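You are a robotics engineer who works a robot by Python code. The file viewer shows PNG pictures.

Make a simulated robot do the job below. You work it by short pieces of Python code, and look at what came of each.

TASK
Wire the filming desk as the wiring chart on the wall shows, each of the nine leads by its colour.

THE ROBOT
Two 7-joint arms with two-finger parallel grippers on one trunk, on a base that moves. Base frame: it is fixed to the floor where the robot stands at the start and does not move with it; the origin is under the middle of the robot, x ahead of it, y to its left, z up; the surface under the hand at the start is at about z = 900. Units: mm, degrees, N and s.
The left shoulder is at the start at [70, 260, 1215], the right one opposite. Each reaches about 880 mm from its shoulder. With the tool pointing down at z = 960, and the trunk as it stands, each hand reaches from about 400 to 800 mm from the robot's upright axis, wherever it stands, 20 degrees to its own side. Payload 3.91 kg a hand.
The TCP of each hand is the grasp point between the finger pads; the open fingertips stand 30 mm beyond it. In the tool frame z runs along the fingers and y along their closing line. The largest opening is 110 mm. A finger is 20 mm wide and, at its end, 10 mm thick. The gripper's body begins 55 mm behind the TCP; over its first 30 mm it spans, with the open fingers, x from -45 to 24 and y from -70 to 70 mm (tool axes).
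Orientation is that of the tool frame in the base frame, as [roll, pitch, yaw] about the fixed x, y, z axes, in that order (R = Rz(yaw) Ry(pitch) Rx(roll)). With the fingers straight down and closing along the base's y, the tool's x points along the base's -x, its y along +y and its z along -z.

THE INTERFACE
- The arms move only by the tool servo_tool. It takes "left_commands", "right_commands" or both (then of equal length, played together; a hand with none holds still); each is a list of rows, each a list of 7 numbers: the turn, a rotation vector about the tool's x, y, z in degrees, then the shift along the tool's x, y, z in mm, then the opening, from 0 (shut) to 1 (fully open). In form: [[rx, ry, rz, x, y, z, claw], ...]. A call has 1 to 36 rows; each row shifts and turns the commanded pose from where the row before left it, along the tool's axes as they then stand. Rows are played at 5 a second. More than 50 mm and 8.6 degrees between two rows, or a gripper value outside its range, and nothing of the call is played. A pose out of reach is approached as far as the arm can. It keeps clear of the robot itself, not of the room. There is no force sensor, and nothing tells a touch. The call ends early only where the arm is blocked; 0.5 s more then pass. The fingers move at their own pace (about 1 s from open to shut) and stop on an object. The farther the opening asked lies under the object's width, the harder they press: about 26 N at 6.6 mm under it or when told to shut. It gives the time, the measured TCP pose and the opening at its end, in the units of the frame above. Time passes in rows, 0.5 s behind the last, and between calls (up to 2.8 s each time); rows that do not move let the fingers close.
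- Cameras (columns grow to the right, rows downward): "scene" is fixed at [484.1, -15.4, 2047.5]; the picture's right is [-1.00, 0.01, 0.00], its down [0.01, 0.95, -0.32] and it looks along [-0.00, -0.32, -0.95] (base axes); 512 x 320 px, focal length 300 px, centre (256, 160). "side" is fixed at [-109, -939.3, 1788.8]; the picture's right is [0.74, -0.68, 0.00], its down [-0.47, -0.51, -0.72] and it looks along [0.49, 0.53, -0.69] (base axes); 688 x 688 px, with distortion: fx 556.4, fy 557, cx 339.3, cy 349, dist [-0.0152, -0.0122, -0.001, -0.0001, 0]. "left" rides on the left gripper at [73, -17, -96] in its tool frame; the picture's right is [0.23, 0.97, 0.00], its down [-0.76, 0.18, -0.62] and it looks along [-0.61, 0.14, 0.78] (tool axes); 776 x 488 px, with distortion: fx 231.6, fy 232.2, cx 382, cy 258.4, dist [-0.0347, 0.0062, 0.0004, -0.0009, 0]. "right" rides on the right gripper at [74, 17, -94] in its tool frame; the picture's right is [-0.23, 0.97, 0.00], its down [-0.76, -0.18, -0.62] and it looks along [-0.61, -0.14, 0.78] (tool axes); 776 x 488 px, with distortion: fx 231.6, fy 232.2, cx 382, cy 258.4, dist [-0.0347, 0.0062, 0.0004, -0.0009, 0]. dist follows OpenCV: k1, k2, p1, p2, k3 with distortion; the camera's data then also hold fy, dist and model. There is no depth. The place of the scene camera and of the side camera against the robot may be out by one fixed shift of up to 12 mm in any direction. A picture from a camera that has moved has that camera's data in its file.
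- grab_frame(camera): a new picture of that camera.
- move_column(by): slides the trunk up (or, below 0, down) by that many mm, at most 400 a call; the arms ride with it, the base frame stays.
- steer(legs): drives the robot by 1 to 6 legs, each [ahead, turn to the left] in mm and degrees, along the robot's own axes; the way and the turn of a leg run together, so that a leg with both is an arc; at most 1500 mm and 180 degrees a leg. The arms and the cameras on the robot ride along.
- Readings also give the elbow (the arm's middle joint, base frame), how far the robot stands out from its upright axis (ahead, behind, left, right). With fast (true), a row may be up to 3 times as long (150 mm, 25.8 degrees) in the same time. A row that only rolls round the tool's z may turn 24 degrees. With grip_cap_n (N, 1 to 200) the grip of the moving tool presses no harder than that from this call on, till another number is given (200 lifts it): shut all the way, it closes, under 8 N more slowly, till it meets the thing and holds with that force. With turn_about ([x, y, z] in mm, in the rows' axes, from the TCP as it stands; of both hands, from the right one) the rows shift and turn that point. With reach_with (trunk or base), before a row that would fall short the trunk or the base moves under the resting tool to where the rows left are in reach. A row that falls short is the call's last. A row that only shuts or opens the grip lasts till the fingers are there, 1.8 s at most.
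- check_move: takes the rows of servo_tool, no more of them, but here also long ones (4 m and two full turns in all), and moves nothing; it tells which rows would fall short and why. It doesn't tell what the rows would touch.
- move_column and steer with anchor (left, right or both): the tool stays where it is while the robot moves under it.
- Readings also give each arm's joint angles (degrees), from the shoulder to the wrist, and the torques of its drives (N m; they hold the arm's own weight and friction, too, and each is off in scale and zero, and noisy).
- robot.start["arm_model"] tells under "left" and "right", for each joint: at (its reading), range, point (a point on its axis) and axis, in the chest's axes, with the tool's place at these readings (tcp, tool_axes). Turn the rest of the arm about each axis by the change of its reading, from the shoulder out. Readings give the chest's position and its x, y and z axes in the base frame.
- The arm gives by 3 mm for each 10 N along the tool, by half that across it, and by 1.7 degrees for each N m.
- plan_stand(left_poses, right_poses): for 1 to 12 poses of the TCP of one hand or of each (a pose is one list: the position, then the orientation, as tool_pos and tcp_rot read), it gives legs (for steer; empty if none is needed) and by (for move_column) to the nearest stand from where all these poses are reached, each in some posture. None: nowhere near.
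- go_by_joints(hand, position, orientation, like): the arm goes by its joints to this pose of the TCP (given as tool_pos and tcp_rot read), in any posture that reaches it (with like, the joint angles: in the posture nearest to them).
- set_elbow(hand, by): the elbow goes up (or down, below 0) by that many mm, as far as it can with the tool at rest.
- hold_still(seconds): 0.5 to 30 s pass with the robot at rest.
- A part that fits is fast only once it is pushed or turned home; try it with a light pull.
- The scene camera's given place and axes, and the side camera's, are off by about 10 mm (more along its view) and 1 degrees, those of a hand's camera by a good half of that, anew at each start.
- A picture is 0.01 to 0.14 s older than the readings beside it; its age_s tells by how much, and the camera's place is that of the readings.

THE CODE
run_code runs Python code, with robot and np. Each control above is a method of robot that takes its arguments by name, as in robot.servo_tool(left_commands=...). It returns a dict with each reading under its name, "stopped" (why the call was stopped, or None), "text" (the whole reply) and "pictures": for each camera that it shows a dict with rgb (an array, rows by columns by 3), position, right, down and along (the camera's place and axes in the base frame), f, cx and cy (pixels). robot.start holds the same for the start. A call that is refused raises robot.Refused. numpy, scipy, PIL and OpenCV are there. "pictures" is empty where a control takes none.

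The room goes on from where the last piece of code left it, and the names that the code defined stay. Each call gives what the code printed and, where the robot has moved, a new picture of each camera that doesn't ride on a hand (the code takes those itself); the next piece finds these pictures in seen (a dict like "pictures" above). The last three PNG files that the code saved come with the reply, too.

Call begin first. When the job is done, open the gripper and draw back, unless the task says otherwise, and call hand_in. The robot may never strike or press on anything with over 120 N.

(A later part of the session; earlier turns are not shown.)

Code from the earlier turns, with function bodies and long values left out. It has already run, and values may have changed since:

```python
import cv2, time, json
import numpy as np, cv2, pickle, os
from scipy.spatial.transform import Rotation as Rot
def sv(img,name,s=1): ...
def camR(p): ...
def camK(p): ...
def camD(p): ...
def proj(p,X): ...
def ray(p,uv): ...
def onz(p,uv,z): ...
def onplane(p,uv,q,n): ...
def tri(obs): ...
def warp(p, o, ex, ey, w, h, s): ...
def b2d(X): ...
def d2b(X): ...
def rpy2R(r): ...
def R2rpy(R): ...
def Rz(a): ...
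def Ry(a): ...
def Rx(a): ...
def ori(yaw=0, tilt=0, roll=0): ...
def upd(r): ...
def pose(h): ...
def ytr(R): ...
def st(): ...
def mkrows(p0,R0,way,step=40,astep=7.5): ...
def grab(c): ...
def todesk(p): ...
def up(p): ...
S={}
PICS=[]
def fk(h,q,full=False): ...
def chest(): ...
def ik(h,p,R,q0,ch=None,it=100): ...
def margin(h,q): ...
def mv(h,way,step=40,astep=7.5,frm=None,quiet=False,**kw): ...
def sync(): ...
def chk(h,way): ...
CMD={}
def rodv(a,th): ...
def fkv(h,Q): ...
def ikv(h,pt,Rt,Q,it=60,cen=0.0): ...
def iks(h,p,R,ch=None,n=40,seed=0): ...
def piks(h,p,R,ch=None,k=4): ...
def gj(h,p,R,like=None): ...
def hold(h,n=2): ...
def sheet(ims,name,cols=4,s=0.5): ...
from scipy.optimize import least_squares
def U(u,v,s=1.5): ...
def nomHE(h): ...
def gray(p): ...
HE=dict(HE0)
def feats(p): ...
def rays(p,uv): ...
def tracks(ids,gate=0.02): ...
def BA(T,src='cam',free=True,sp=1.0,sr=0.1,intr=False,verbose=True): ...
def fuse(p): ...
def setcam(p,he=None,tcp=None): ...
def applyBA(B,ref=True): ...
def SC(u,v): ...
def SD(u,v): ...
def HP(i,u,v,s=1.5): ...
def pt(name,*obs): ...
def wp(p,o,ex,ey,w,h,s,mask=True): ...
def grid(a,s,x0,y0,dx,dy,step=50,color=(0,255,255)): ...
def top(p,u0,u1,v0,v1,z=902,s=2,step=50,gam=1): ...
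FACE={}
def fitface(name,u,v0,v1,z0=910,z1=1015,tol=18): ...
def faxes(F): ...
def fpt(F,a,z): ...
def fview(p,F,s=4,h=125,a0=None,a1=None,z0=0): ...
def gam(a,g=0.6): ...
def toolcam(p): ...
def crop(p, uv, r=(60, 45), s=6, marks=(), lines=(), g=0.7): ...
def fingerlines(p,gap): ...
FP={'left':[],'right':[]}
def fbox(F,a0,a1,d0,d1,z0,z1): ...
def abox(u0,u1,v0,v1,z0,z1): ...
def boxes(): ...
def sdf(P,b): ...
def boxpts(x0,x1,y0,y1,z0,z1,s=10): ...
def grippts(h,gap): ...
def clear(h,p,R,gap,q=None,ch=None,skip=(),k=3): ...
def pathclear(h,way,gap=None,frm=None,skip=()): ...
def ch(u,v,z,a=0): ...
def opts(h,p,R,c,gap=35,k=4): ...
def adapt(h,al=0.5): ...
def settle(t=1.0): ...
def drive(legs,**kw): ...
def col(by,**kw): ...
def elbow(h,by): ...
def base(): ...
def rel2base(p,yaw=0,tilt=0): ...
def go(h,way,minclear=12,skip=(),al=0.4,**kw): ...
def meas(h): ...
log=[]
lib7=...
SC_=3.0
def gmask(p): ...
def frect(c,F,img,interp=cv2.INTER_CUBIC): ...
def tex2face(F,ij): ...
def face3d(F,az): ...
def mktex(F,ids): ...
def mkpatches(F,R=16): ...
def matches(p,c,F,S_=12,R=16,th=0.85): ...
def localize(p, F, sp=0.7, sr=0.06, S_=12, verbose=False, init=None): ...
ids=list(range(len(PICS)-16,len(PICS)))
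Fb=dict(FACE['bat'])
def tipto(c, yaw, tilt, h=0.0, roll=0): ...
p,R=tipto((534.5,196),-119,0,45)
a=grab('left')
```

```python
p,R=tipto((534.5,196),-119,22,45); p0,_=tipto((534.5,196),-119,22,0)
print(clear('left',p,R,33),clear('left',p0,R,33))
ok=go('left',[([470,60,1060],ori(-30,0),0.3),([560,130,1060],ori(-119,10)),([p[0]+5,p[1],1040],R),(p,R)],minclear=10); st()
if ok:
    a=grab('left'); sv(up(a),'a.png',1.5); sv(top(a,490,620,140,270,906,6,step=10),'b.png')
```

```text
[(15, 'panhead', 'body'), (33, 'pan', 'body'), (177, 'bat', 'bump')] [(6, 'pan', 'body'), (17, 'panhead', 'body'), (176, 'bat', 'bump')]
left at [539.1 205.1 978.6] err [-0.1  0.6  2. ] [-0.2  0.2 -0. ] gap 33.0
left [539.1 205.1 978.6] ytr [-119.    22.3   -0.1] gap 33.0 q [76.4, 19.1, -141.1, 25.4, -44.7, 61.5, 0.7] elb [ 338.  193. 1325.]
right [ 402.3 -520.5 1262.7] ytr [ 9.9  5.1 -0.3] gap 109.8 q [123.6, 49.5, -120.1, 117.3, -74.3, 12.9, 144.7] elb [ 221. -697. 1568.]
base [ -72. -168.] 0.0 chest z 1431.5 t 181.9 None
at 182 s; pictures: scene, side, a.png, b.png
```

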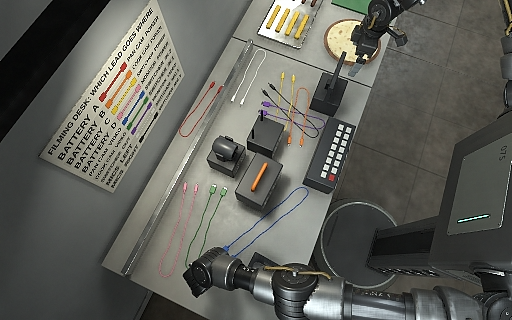

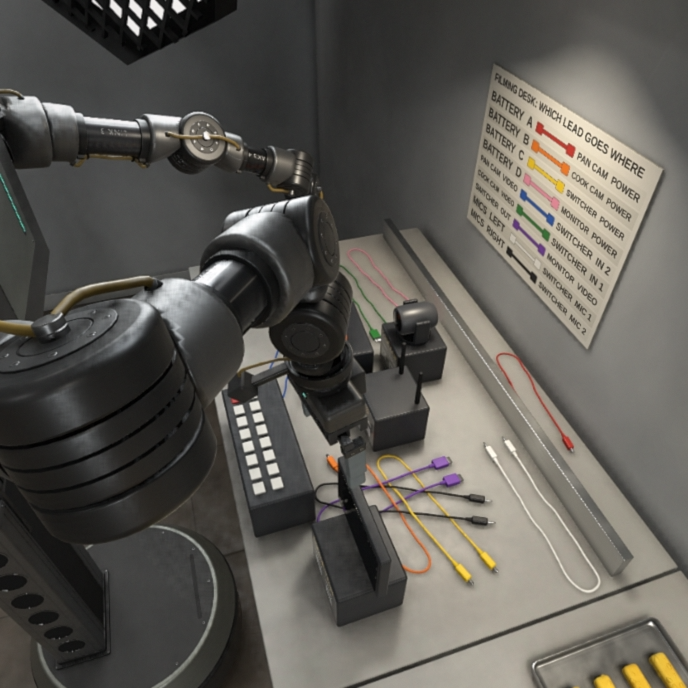

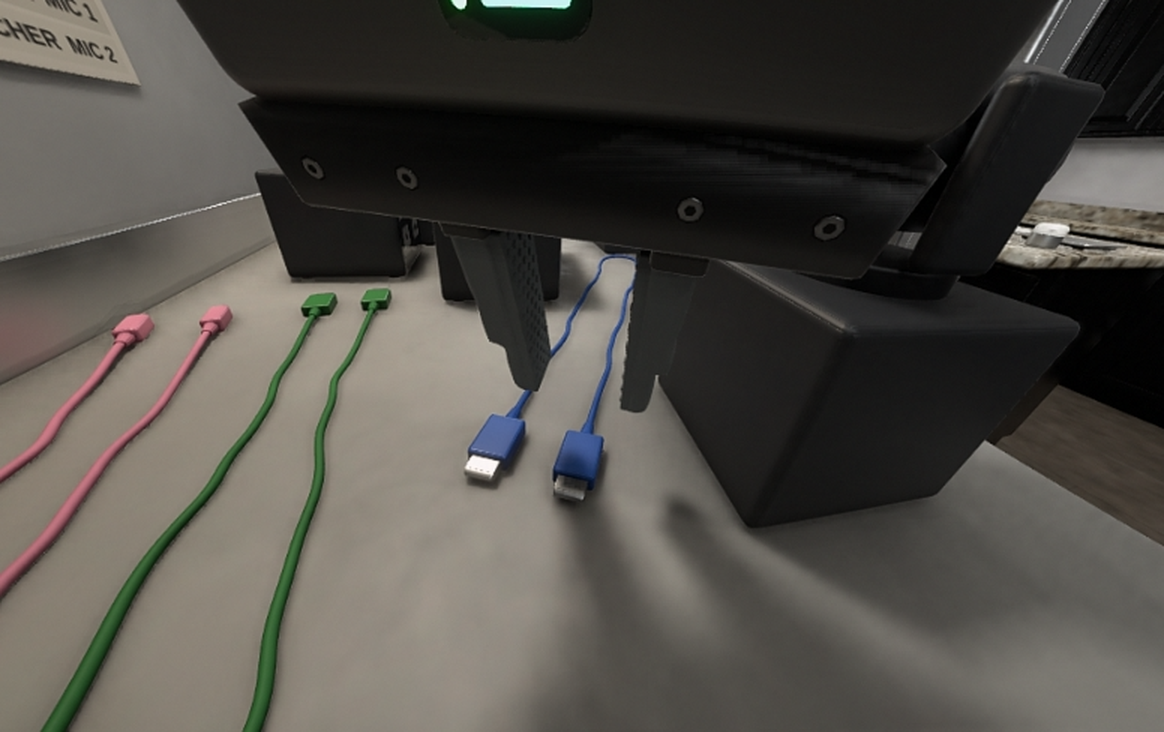

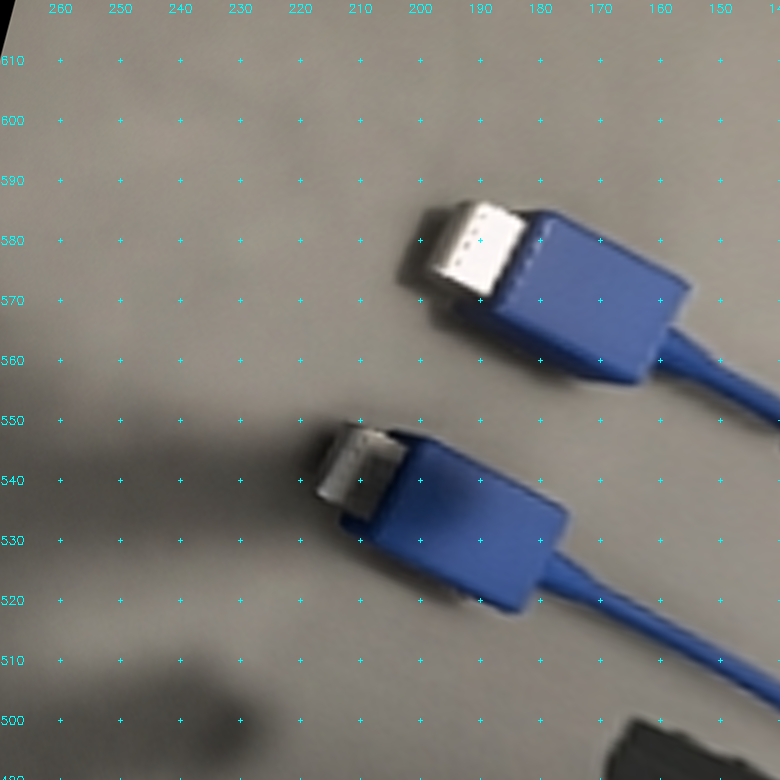

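```python
lib8=r'''
PL={'hdmi':dict(L=28.,W=20.,H=10.,pin=9.,pw=14.,ph=4.5),'pow':dict(L=27.,W=13.,H=11.,pin=9.,pw=5.5,ph=5.5),'jack':dict(L=27.,W=11.,H=11.,pin=14.,pw=3.5,ph=3.5)}
TYP=dict(blue='hdmi',green='hdmi',purple='hdmi',red='pow',orange='pow',yellow='pow',pink='pow',white='jack',black='jack')
HUE=dict(blue=(50,85,165),green=(45,120,50),purple=(130,65,180),red=(180,35,30),orange=(235,120,45),yellow=(225,190,40),pink=(225,125,140))
def score(p,col,x0,y0,x1,y1):
    a=p['rgb'][y0:y1,x0:x1].astype(np.float32)
    if col in HUE:
        chrom=lambda a:(a+6)/(a.sum(-1,keepdims=True)+18)
        bg=np.array([.355,.338,.307]); d=chrom(np.array(HUE[col],np.float32))-bg
        q=chrom(a)-bg; s=q@d/(d@d); r=np.linalg.norm(q-s[...,None]*d,axis=-1)/np.linalg.norm(d)
        return np.clip(s/0.7-0.15,0,1)*(r<0.45*np.maximum(s,0)+0.15)
    g=a.mean(-1)
    if col=='white':
        bg=np.median(g); hi=np.percentile(g,97); return np.clip((g-bg)/max(hi-bg,10)*1.5-0.2,0,1)
    bg=np.percentile(g,60); return np.clip((0.62*bg-g)/(0.22*bg),0,1)
def hullsd(px,uv):
    H=cv2.convexHull(uv.astype(np.float32),returnPoints=False)[:,0]; A=uv[H]; B=np.roll(A,-1,0); E=B-A
    D=px[:,None,:]-A; t=np.clip((D*E).sum(-1)/((E*E).sum(-1)+1e-9),0,1); d=np.linalg.norm(D-t[...,None]*E,axis=-1).min(1)
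    cr=E[:,0]*D[...,1]-E[:,1]*D[...,0]; ins=(cr>=0).all(1)|(cr<=0).all(1)
    return np.where(ins,-d,d)
def plugsd(c,px,cen,R,d,rr=1.2):
    s=np.array([[i,j,k] for i in(-1,1) for j in(-1,1) for k in(-1,1)],float)
    k=c['f']/np.dot(cen-c['position'],c['along'])
    b=hullsd(px,proj(c,cen+(s*(np.array([d['L'],d['W'],d['H']])/2-rr))@R.T))-rr*k
    an=np.linspace(0,2*np.pi,8,endpoint=False); ring=lambda x,r:np.c_[np.full(8,x),r*np.cos(an),r*np.sin(an)]
    t=hullsd(px,proj(c,cen+np.r_[ring(-d['L']/2,3.4),ring(-d['L']/2-11,2.4)]@R.T))
    return b,t
def plugwin(p,c,cen,col,r=30):
    uv=proj(c,cen+boxpts(-r,r,-r,r,-6,6,100)); x0,y0=np.maximum(np.floor(np.nanmin(uv,0)),0).astype(int); x1,y1=np.minimum(np.ceil(np.nanmax(uv,0)),[776,488]).astype(int)
    s=score(p,col,x0,y0,x1,y1); m=gmask(p)[y0:y1,x0:x1]>0; xx,yy=np.meshgrid(np.arange(x0,x1),np.arange(y0,y1))
    return np.c_[xx[m],yy[m]].astype(float),s[m]
def fitplug(pics,col,u,v,yaw,dims=False,free=False,verbose=True):
    d0=dict(PL[TYP[col]]); cams=[setcam(p) for p in pics]
    def unp(x):
        d=dict(d0)
        if dims: d['L'],d['W'],d['H']=x[3:6]
        return np.array([x[0],x[1],900+d['H']/2+(x[-1] if free else 0)]),Rz(x[2]),d
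    x=np.r_[u,v,yaw,[d0['L'],d0['W'],d0['H']] if dims else [],[0] if free else []]
    for blur,band in((4,9),(1.5,4),(0.6,2.5)):
        cen,R,d=unp(x); W=[]
        for p,c in zip(pics,cams):
            px,s=plugwin(p,c,cen,col); b,t=plugsd(c,px,cen,R,d); k=np.abs(np.minimum(b,t))<band; W.append((px[k],s[k]))
        def res(x):
            cen,R,d=unp(x); return np.concatenate([1/(1+np.exp(np.minimum(*plugsd(c,px,cen,R,d))/(blur*.6)))-s for c,(px,s) in zip(cams,W)])
        r=least_squares(res,x,loss='soft_l1',f_scale=.3,diff_step=None,x_scale=1,max_nfev=25); x=r.x
    cen,R,d=unp(x); q=np.sqrt(np.mean(r.fun**2))
    if verbose: print(col,'plug',np.round(x,2),'rms',round(q,2),'n',len(r.fun))
    return dict(c=cen,yaw=x[2],R=R,d=d,rms=q,col=col)
def pluglines(c,cen,R,d):
    L=[]
    for (x0,x1,w,h,co) in((-d['L']/2,d['L']/2,d['W']/2,d['H']/2,(0,255,0)),(d['L']/2,d['L']/2+d['pin'],d['pw']/2,d['ph']/2,(255,255,0))):
        P=np.array([[x,y,z] for x in(x0,x1) for y in(-w,w) for z in(-h,h)]); uv=proj(c,cen+P@R.T)
        L+=[(uv[i],uv[j],co) for i in range(8) for j in range(i) if bin(i^j).count('1')==1]
    return L
def showplug(p,P,r=(45,35),s=7):
    c=setcam(p); return crop(p,proj(c,P['c']),r,s,lines=pluglines(c,P['c'],P['R'],P['d']))
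'''
open('lib8.py','w').write(lib8); exec(lib8)
pp=[a,PICS[FP['left'][0]],PICS[a['id']-1],PICS[45]]
t0=time.time()
P1=fitplug(pp,'blue',534,196,61,dims=True); P2=fitplug([pp[0],pp[1],pp[3]],'blue',571,176,61,dims=True); fitplug(pp,'blue',534,196,61,dims=True,free=True)
print(time.time()-t0)
sheet([showplug(p,P1,(35,25),8) for p in pp],'a.png',2,1)
```

```text
blue plug [532.97 193.86  62.07  25.78  19.03  10.16] rms 0.34 n 1953
blue plug [569.29 172.6   61.84  22.1   18.52  10.11] rms 0.32 n 1336
blue plug [532.82 193.64  62.09  28.15  19.98   4.06   4.47] rms 0.3 n 2018
10.171588659286499
at 182 s; pictures: a.png
```

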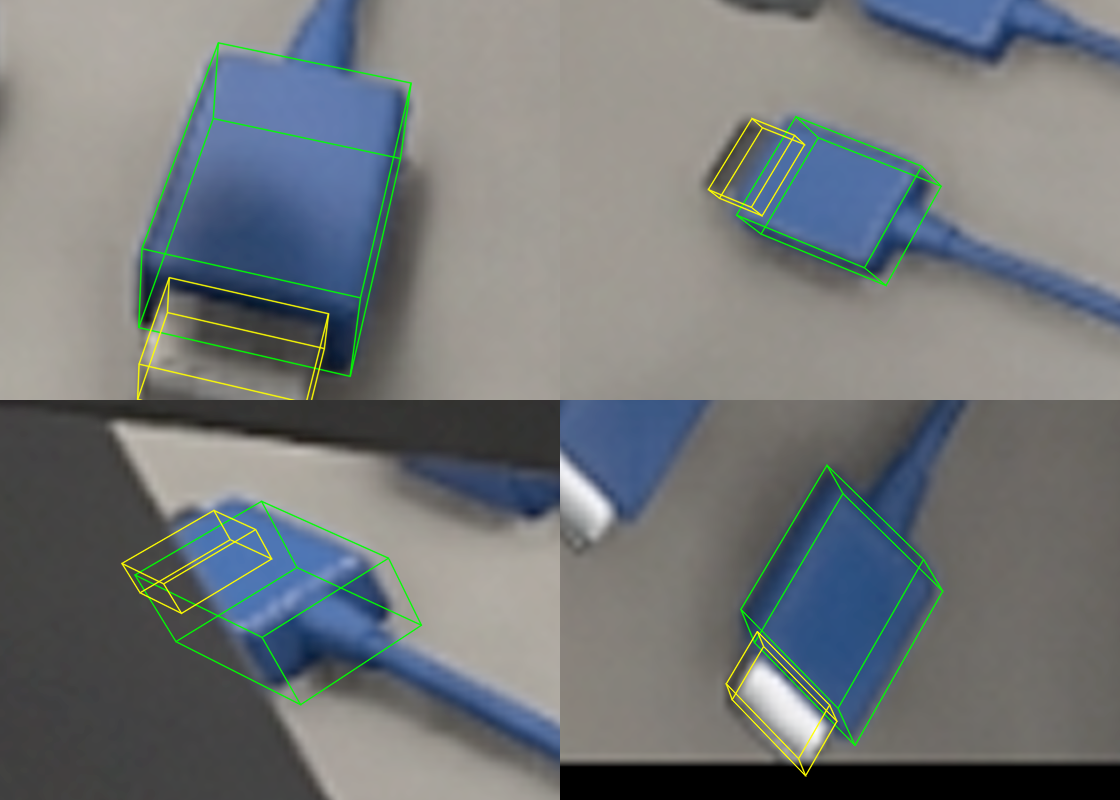

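```python
p3=pp[2]; print(p3['tcp'][0],fuse(p3)[0]); L=localize(p3,Fb,2.0,verbose=True); print(L['p'])
src=lib8.replace("px,s=plugwin(p,c,cen,col); b,t=plugsd(c,px,cen,R,d); k=np.abs(np.minimum(b,t))<band;",
 "px,s=plugwin(p,c,cen,col); b,t=plugsd(c,px,cen,R,d); pin=hullsd(px,proj(c,cen+boxpts(d['L']/2,d['L']/2+d['pin'],-d['pw']/2,d['pw']/2,-d['ph']/2,d['ph']/2,100)@R.T)); front=np.dot(c['position']-cen,R[:,0])>0; k=(np.abs(np.minimum(b,t))<band)&((pin>1)|(not front));")
lib8=src; open('lib8.py','w').write(lib8); exec(lib8)
q=[pp[0],pp[1],pp[3]]
P1=fitplug(q,'blue',534,196,61,dims=True); P2=fitplug(q,'blue',571,176,61,dims=True); fitplug(q,'blue',534,196,61,dims=True,free=True)
g=[PICS[i] for i in (43,44,45,46,47)]
fitplug(g,'green',705,15,-86,dims=True); fitplug(g,'pink',795,50,-72,dims=True)
g=[PICS[i] for i in (49,50,51,53)]
fitplug(g,'purple',657,-393,2,dims=True); fitplug(g,'orange',460,-330,104,dims=True);fitplug([PICS[i] for i in (49,51,52,53)],'yellow',602,-603,-74,dims=True)
g=[PICS[i] for i in (49,50,51,52)]+[PICS[FP['right'][0]]]
W1=fitplug(g,'white',760,-403,90,dims=True); fitplug(g[:4],'black',685,-485,-27,dims=True)
sheet([showplug(p,P1,(35,28),7) for p in q]+[showplug(g[-1],W1,(35,28),7)],'a.png',2,1)
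```

```text
[419.54846642  43.06569777 950.1       ] [419.27791047  42.89329448 949.6815966 ]
loc n 17 med 0.06 d [ 0.78 -1.36 -1.34] [-0.03  0.02 -0.01] sd [0.26 0.16 0.13]
[420.05453463  41.53248332 948.34410196]
blue plug [533.13 194.21  62.69  27.36  19.31   9.76] rms 0.18 n 1466
blue plug [570.41 174.62  61.98  26.9   18.51   9.81] rms 0.21 n 1320
blue plug [533.13 194.18  62.69  27.52  19.43   8.94   0.65] rms 0.19 n 1465
green plug [703.96  -7.67 -84.7   17.18   2.4   22.07] rms 0.36 n 879
pink plug [806.11  35.8  -72.2   55.25   6.3    9.91] rms 0.29 n 1479
purple plug [ 655.13 -393.91    1.82   24.81   17.14   10.95] rms 0.23 n 1088
orange plug [ 460.93 -332.57  102.15   29.74   11.98    9.39] rms 0.2 n 1438
yellow plug [ 599.21 -597.49  -73.15   32.86   11.82    9.04] rms 0.22 n 1655
white plug [ 760.02 -403.56   89.88   26.63   -1.45   12.6 ] rms 0.22 n 1329
black plug [ 685.79 -484.33  -28.77   29.06   11.56    6.45] rms 0.21 n 1263
at 182 s; pictures: a.png
```

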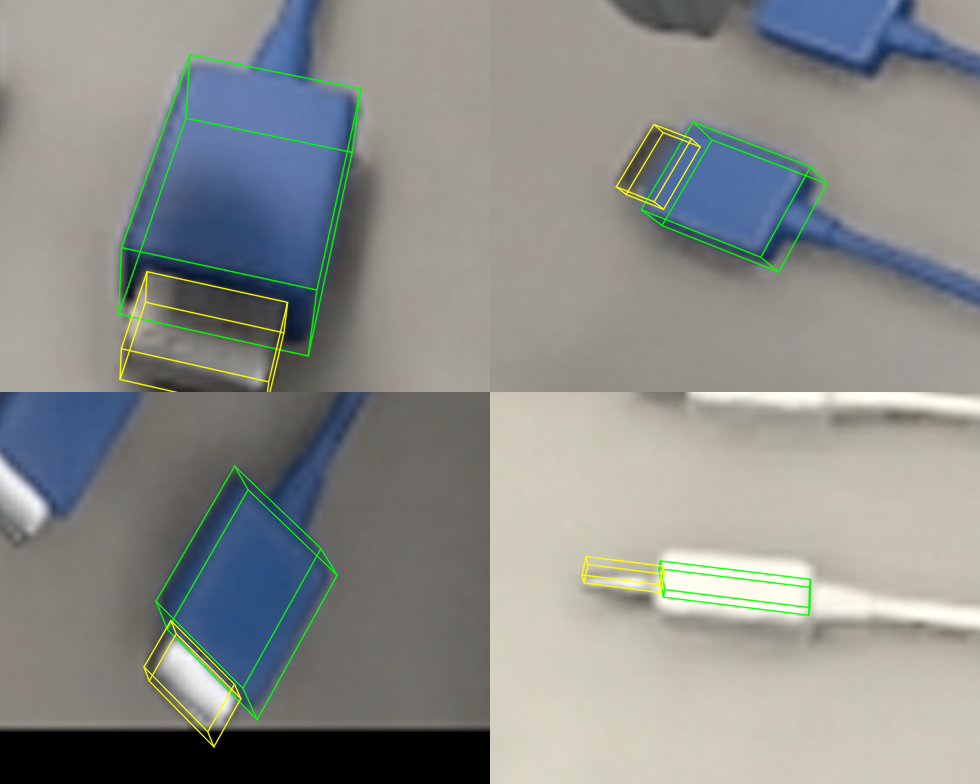

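```python
PL['hdmi'].update(L=27.5,W=19.5,H=10.)
def grip(h,g,n=1,**kw):
    mv(h,[(None,None,g)]*n,quiet=True,**kw); return S[h+'_finger_gap']
p,R=tipto((534.5,195.5),-117.5,25,20); p0,_=tipto((534.5,195.5),-117.5,25,0.5)
print(clear('left',p0,R,33))
if go('left',(p,R),minclear=5):
    a=grab('left'); P=fitplug([a],'blue',533,194,62.5)
    p0,R=tipto(P['c'][:2]+P['R'][:2,0]*2,P['yaw']-180,25,0.5)
    if go('left',(p0,R),minclear=4,step=10,al=0):
        print('gap',grip('left',0)); b=grab('left')
        mv('left',(p0+[8,0,25],),step=10); c=grab('left')
        sheet([crop(x,proj(toolcam(x),[0,0,25]),(70,60),4) for x in (a,b,c)],'a.png',3,1)
```

```text
[(7, 'pan', 'body'), (18, 'panhead', 'body'), (181, 'bat', 'bump')]
NOT MOVED left hand would fall short: row 1 (row 1: joint 3 at its end (1 is at the shoulder); short by 6.0 mm and 1.0 degrees; another posture of the arm reaches the last pose; with reach_with the robot looks for a place from which the rows are in reach)
at 182 s; pictures: scene, side
```

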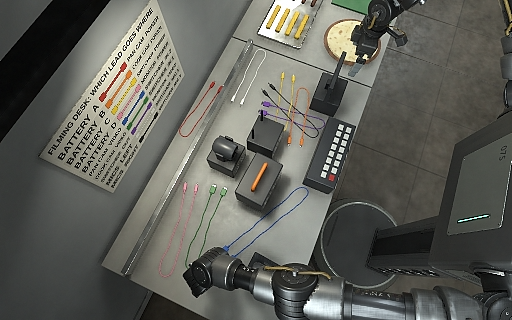

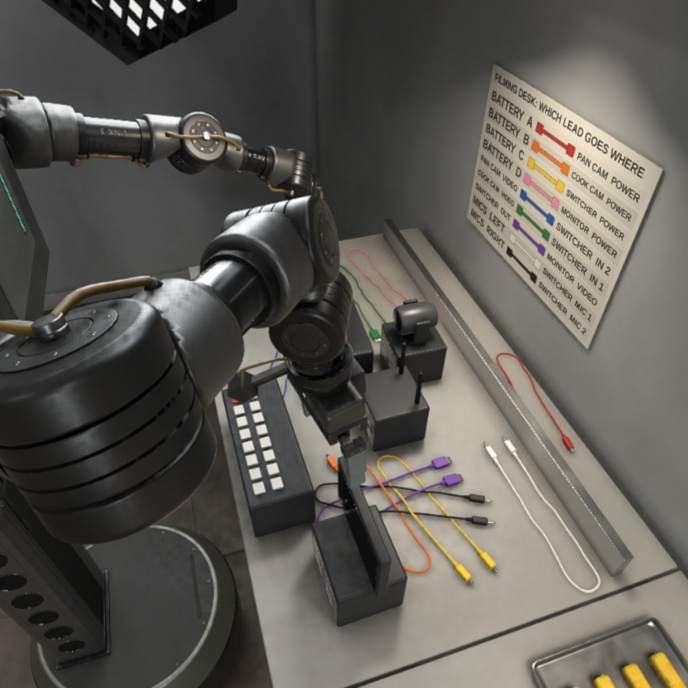

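```python
drive([[70,0]],anchor='left'); st()
p,R=tipto((534.5,195.5),-117.5,25,20)
if go('left',(p,R),minclear=5):
    a=grab('left'); P=fitplug([a],'blue',533,194,62.5)
    p0,R=tipto(P['c'][:2]+P['R'][:2,0]*2,P['yaw']-180,25,0.5)
    if go('left',(p0,R),minclear=4,step=10,al=0):
        print('gap',grip('left',0)); b=grab('left')
        mv('left',(p0+[8,0,25],),step=10); c=grab('left')
        sheet([crop(x,proj(toolcam(x),[0,0,25]),(70,60),3.5) for x in (a,b,c)],'a.png',3,1)
```

```text
base [  -7. -167.] 0.0 None
left [539.5 205.1 979.5] ytr [-119.    22.2    0.3] gap 33.0 q [80.1, 36.9, -120.6, 59.4, -54.2, 32.7, -0.9] elb [ 377.  296. 1359.]
right [ 471.1 -521.2 1263.1] ytr [ 9.9  5.1 -0.2] gap 109.8 q [123.8, 49.5, -120.0, 117.3, -74.5, 13.1, 144.8] elb [ 291. -701. 1567.]
base [  -7. -167.] 0.0 chest z 1431.4 t 185.4 None
left at [539.5 203.7 949.7] err [-0.1 -1.6 -1.7] [ 0.  -0.1 -0.1] gap 33.0
blue plug [531.54 192.24  62.54] rms 0.2 n 554
left at [540.4 205.4 933.5] err [2.3 0.6 1.6] [ 0.  -0.1 -0. ] gap 33.0
gap 19.1
left at [547.7 205.3 958.5] err [1.7 0.6 1.6] [ 0.1 -0.  -0. ] gap 19.1
at 189 s; pictures: scene, side, a.png
```

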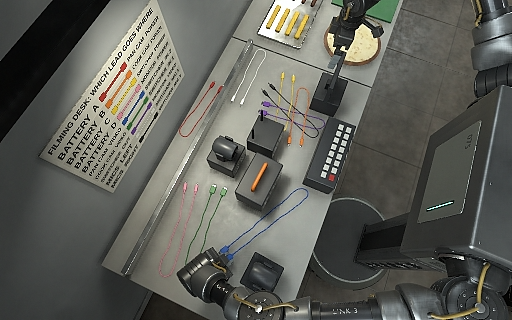

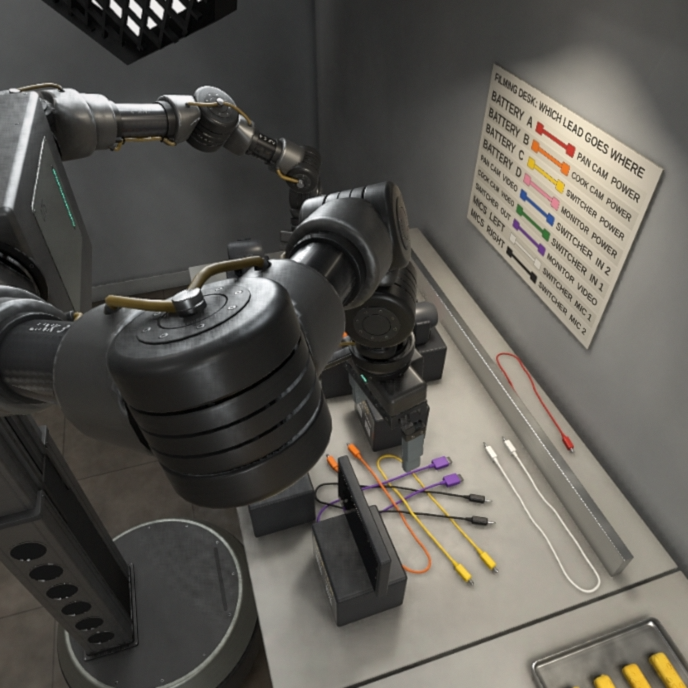

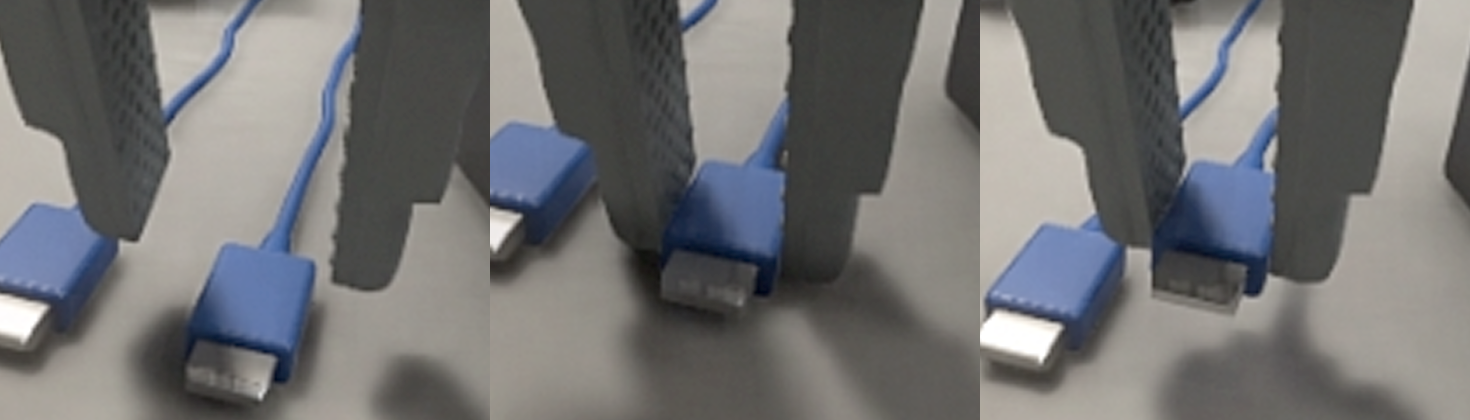

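```python
def ov(name='a.png',u0=230,u1=960,v0=-720,v1=400,s=1.2):
    sc=todesk(robot.grab_frame(camera='scene')['pictures']['scene']); sc['cam']='scene'
    sc['position']=sc['position']+SCOFF
    sv(top(sc,u0,u1,v0,v1,903,s,100),name)
SCOFF=np.zeros(3)
pe,Re=tipto((385,45),-172,25,2)
w=[([565,150,965],ori(-120,25)),([510,100,965],ori(-125,25)),([440,65,965],ori(-150,25)),(pe+[0,0,20],Re),(pe,Re,None,8)]
print(pathclear('left',w))
if go('left',w,step=25,al=0):
    b=grab('left'); grip('left',0.3); mv('left',(pe+[0,0,60],)); c=grab('left')
    sheet([up(b),up(c)],'a.png',2,1)
```

```text
[(29, 'pan', 'body'), (5, 'panhead', 'body'), (-4, 'panhead', 'body'), (1, 'pan', 'body'), (17, 'pan', 'body')]
NOT MOVED, clearance [(29, 'pan', 'body'), (5, 'panhead', 'body'), (-4, 'panhead', 'body'), (1, 'pan', 'body'), (17, 'pan', 'body')]
at 189 s; pictures: none, as the robot has not moved
```

```python
pe,Re=tipto((375,38),-176,25,2)
w=[([565,165,1020],ori(-120,25)),([520,90,1055],ori(-135,25)),([400,40,1055],Re),(pe+[0,0,60],Re),(pe+[0,0,20],Re),(pe,Re,None,8)]
print(pathclear('left',w))
if go('left',w,step=25,al=0):
    b=grab('left'); grip('left',0.3); mv('left',(pe+[0,0,60],)); c=grab('left')
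    sheet([up(b),up(c)],'a.png',2,1)
```

```text
[(27, 'panhead', 'body'), (28, 'panhead', 'body'), (15, 'panhead', 'body'), (38, 'panhead', 'body'), (31, 'pan', 'body'), (29, 'pan', 'body')]
left at [387.9  40.4 934.8] err [0.2 1.5 1.4] [-0.1  0.2  0. ] gap 19.1
left at [390.9  39.4 994. ] err [3.2 0.5 0.6] [-0.2  0.1  0.2] gap 32.7
at 195 s; pictures: scene, side, a.png
```

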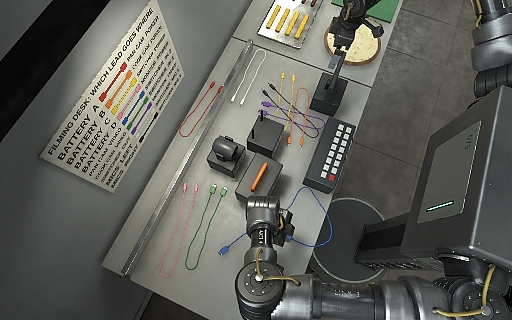

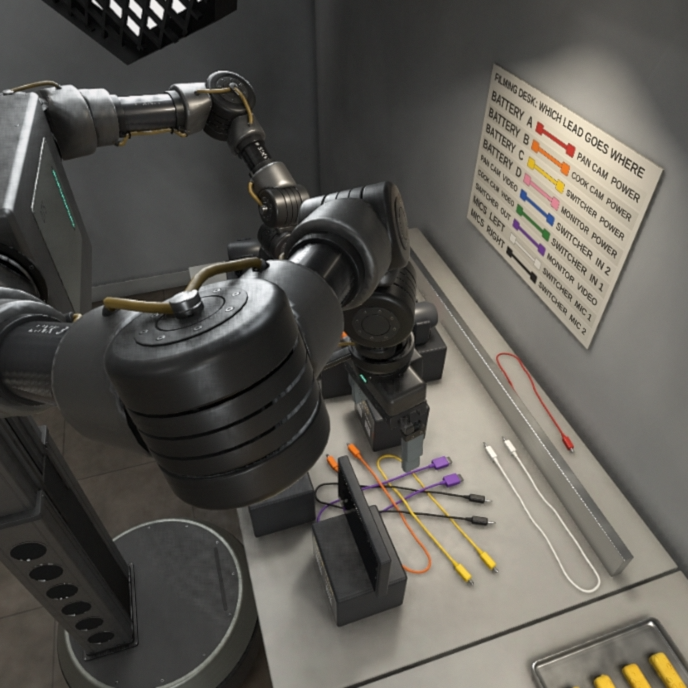

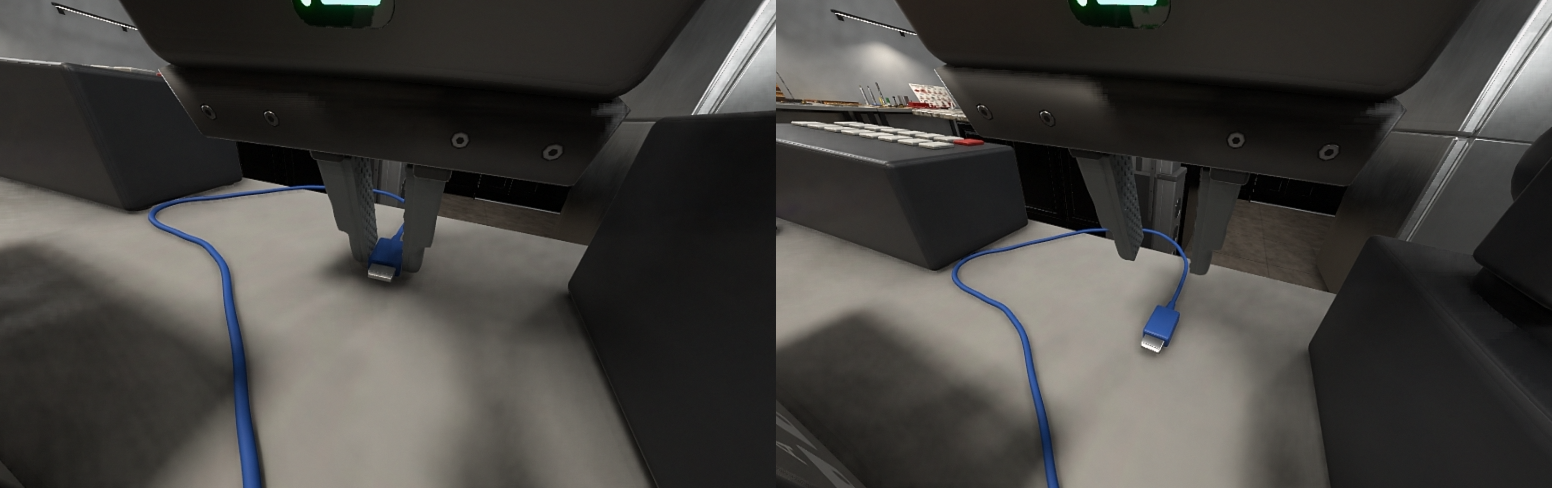

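```python
P=fitplug([c],'blue',375,40,0)
go('left',[([400,38,1090],ori(-176,10)),([400,40,1100],ori(-90,5)),([440,40,1100],ori(-5,15))])
drive([[-130,0]])
p,R=tipto(P['c'][:2],P['yaw'],15,30)
go('left',[(p+[0,0,60],R),(p,R)]); st()
a=grab('left'); P=fitplug([a],'blue',*P['c'][:2],P['yaw'])
sheet([showplug(c,P),showplug(a,P)],'a.png',2,1)
```

```text
blue plug [375.82  39.74  -3.43] rms 0.17 n 559
NOT MOVED left hand would fall short: row 3 (row 3: joint 7 at its end (1 is at the shoulder); short by 2.0 mm and 5.0 degrees; the last pose is in reach with the trunk moved by -350.0 mm; with reach_with the robot looks for a place from which the rows are in reach)
base [-136. -170.] -0.5 None
NOT MOVED, clearance [(3, 'panhead', 'camera'), (40, 'pan', 'body')]
left [259.7  38.4 994.7] ytr [-176.2   25.2    0.1] gap 32.7 q [84.7, 24.4, -122.7, 98.1, -61.8, 15.0, -13.9] elb [ 289.  222. 1377.]
right [ 340.4 -522.6 1262.8] ytr [ 9.7  5.  -0.2] gap 109.8 q [124.4, 49.5, -119.8, 117.2, -74.9, 13.8, 144.7] elb [ 160. -700. 1565.]
base [-136. -170.] -0.5 chest z 1424.4 t 198.7 None
blue plug [375.82  39.74  -3.43] rms nan n 0
at 199 s; pictures: scene, side, a.png
```

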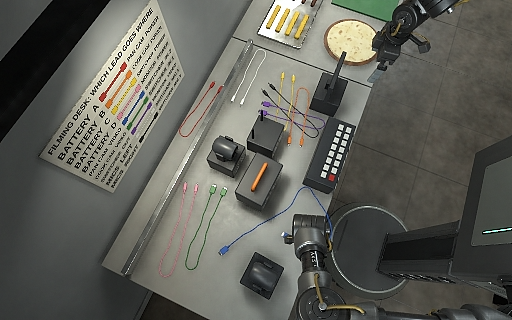

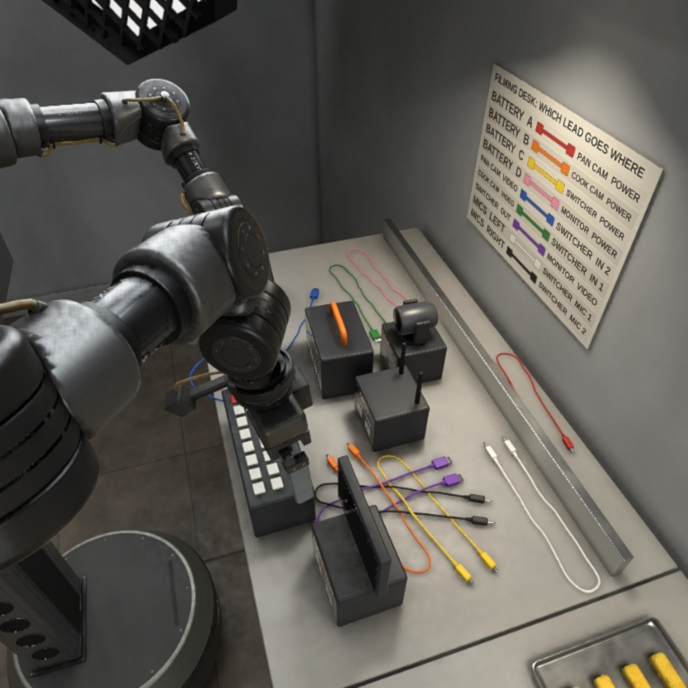

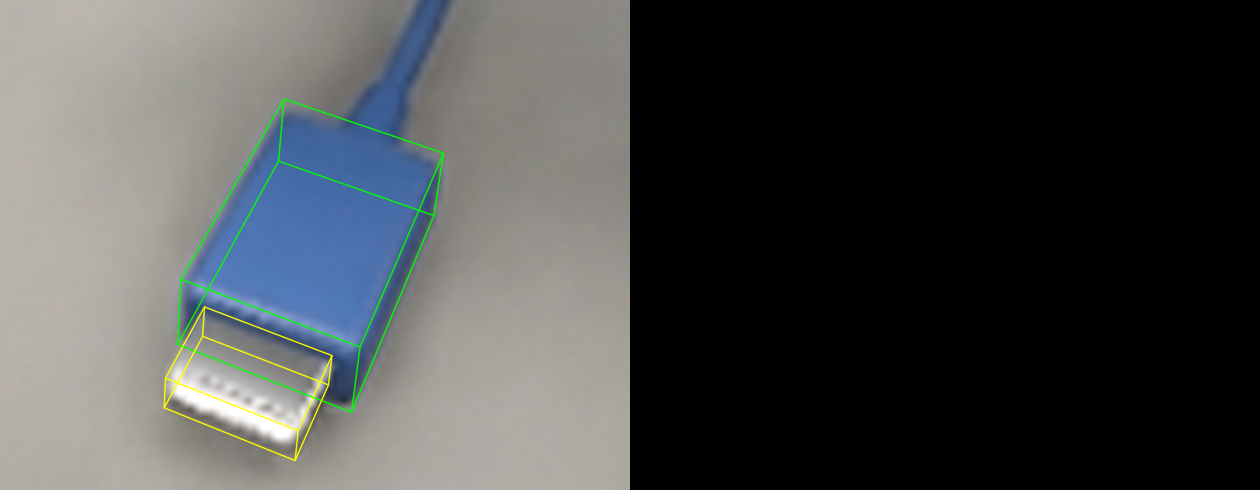

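```python
class Halt(Exception): pass
_go=go
def go(h,way,**kw):
    if not _go(h,way,**kw): raise Halt('move not made or stopped')
    return True
P=fitplug([c],'blue',375,40,0)
p,R=tipto(P['c'][:2],P['yaw'],15,30)
go('left',[([280,38,1060],ori(-176,10)),([300,20,1070],ori(-90,10)),([350,40,1040],R),(p,R)]); st()
a=grab('left'); P=fitplug([a],'blue',*P['c'][:2],P['yaw'])
sheet([showplug(a,P)],'a.png',1,1)
```

```text
blue plug [375.82  39.74  -3.43] rms 0.17 n 559
left at [367.6  42.3 962. ] err [-1.5  2.2  0.4] [ 0.1 -0.   0.1] gap 32.7
left [367.6  42.3 962. ] ytr [-3.4 15.   0.1] gap 32.7 q [75.1, 30.6, -111.3, 100.6, -56.4, -31.3, 152.1] elb [ 263.  256. 1328.]
right [ 340.2 -522.8 1262.8] ytr [ 9.7  5.  -0.2] gap 109.8 q [124.5, 49.5, -119.8, 117.2, -75.0, 13.9, 144.7] elb [ 161. -701. 1561.]
base [-136. -170.] -0.5 chest z 1423.9 t 205.1 None
blue plug [377.85  42.39  -3.39] rms 0.21 n 750
at 205 s; pictures: scene, side, a.png
```

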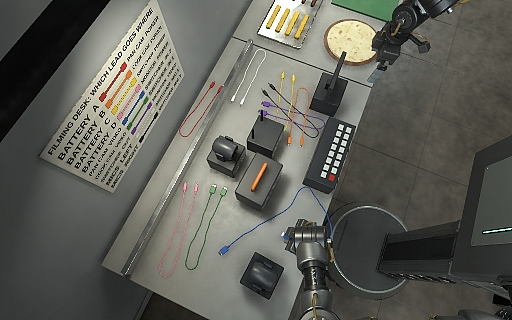

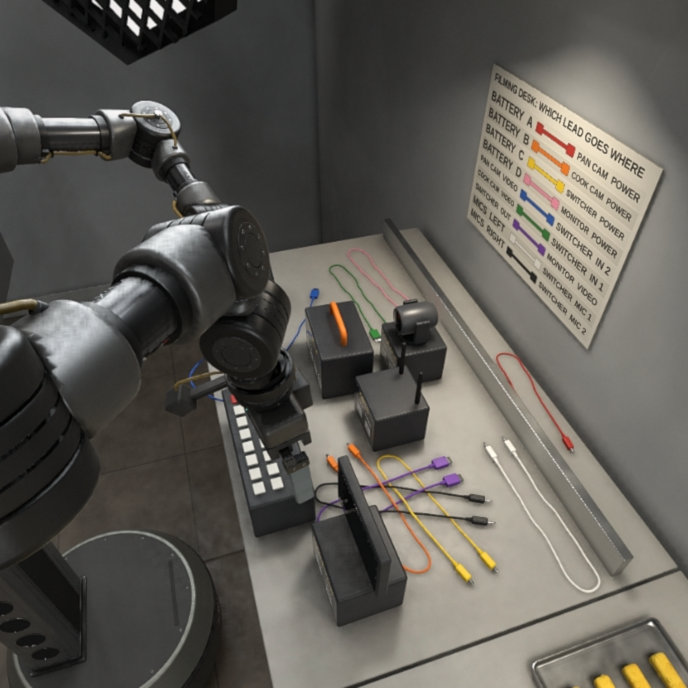

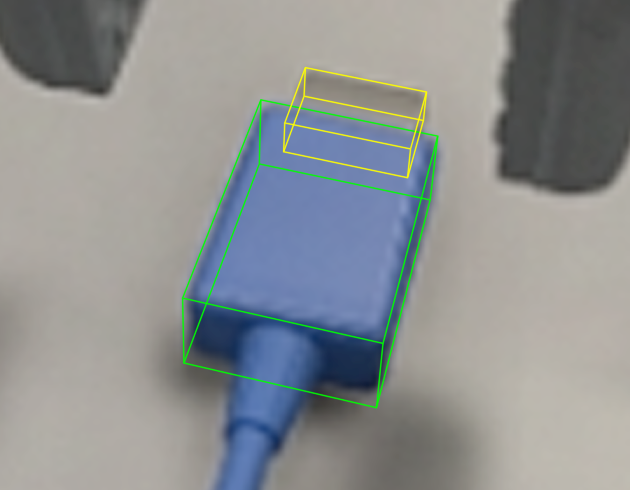

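```python
HELD={}
def rel(h,dp,dR=None,g=None,about=None,**kw):
    p,R=CMD[h]; R1=R if dR is None else dR@R; p1=p+np.array(dp,float)
    if about is not None: p1=p1+R@about-R1@about
    kw.setdefault('quiet',True); q=kw.pop('quiet')
    import io,contextlib
    with contextlib.redirect_stdout(io.StringIO()) as f: ok=mv(h,(p1,R1,g),**kw)
    if not ok: print(f.getvalue()); raise Halt('blocked')
def opening(col): return (PL[TYP[col]]['W']+11)/110
def pick(h,col,P,tilt=15,back=2.0,rev=False,press=1.5,minclear=5,lift=25,skip=(),name='a.png'):
    ims=[]
    for hh in (16,-press):
        a=grab(h); P2=fitplug([a],col,*P['c'][:2],P['yaw']); ims.append(showplug(a,P2,(45,40),4))
        if not(P2['rms']<0.33) or np.linalg.norm(P2['c']-P['c'])>9: sheet(ims,name,4,1); raise Halt('poor fit')
        P=P2; fp,fR=fuse(a); p,R=tipto(P['c'][:2]-P['R'][:2,0]*back,P['yaw']+(180 if rev else 0),tilt,max(hh,0)); p[2]+=min(hh,0)
        p[:2]=tipto(P['c'][:2]-P['R'][:2,0]*back,P['yaw']+(180 if rev else 0),tilt,0)[0][:2]
        e=CMD[h][0]-fp; CMD[h]=(CMD[h][0]-[0,0,0.4*e[2]],CMD[h][1])
        go(h,(p+[e[0],e[1],0],R,opening(col)),minclear=minclear,step=8,al=0,quiet=True,skip=skip)
    gap=grip(h,0); b=grab(h)
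    d=P['d']; p,R=tipto(P['c'][:2]-P['R'][:2,0]*back,P['yaw']+(180 if rev else 0),tilt,0); fR=fuse(b)[1]
    t=R.T@(P['c']-p); t[1]=0
    pitch=ytr(fR)[1]; Rp=ori(0,pitch).T@Rz(180 if rev else 0)
    HELD[h]=dict(col=col,c=t,R=Rp,d=d,tilt=pitch)
    print('gap',gap,'TCP z',np.round(fuse(b)[0][2],1),'expected',round(p[2],1),'pitch',round(pitch,2))
    ims.append(showheld(b)); rel(h,[0,0,lift],step=10); c=grab(h); ims.append(showheld(c)); sheet(ims,name,4,1)
    return b,c
def showheld(p,r=(45,40),s=4):
    H=HELD[p['cam']]; c=toolcam(p); return crop(p,proj(c,H['c']),r,s,lines=pluglines(c,H['c'],H['R'],H['d']))
b,c=pick('left','blue',P)
sheet([showheld(b,(40,35),9),showheld(c,(40,35),9)],'b.png',2,1)
```

```text
blue plug [377.83  42.39  -3.4 ] rms 0.21 n 752
blue plug [377.75  41.93  -3.24] rms 0.22 n 795
gap 19.1 TCP z 931.2 expected 931.6 pitch 15.18
at 209 s; pictures: scene, side, a.png, b.png
```

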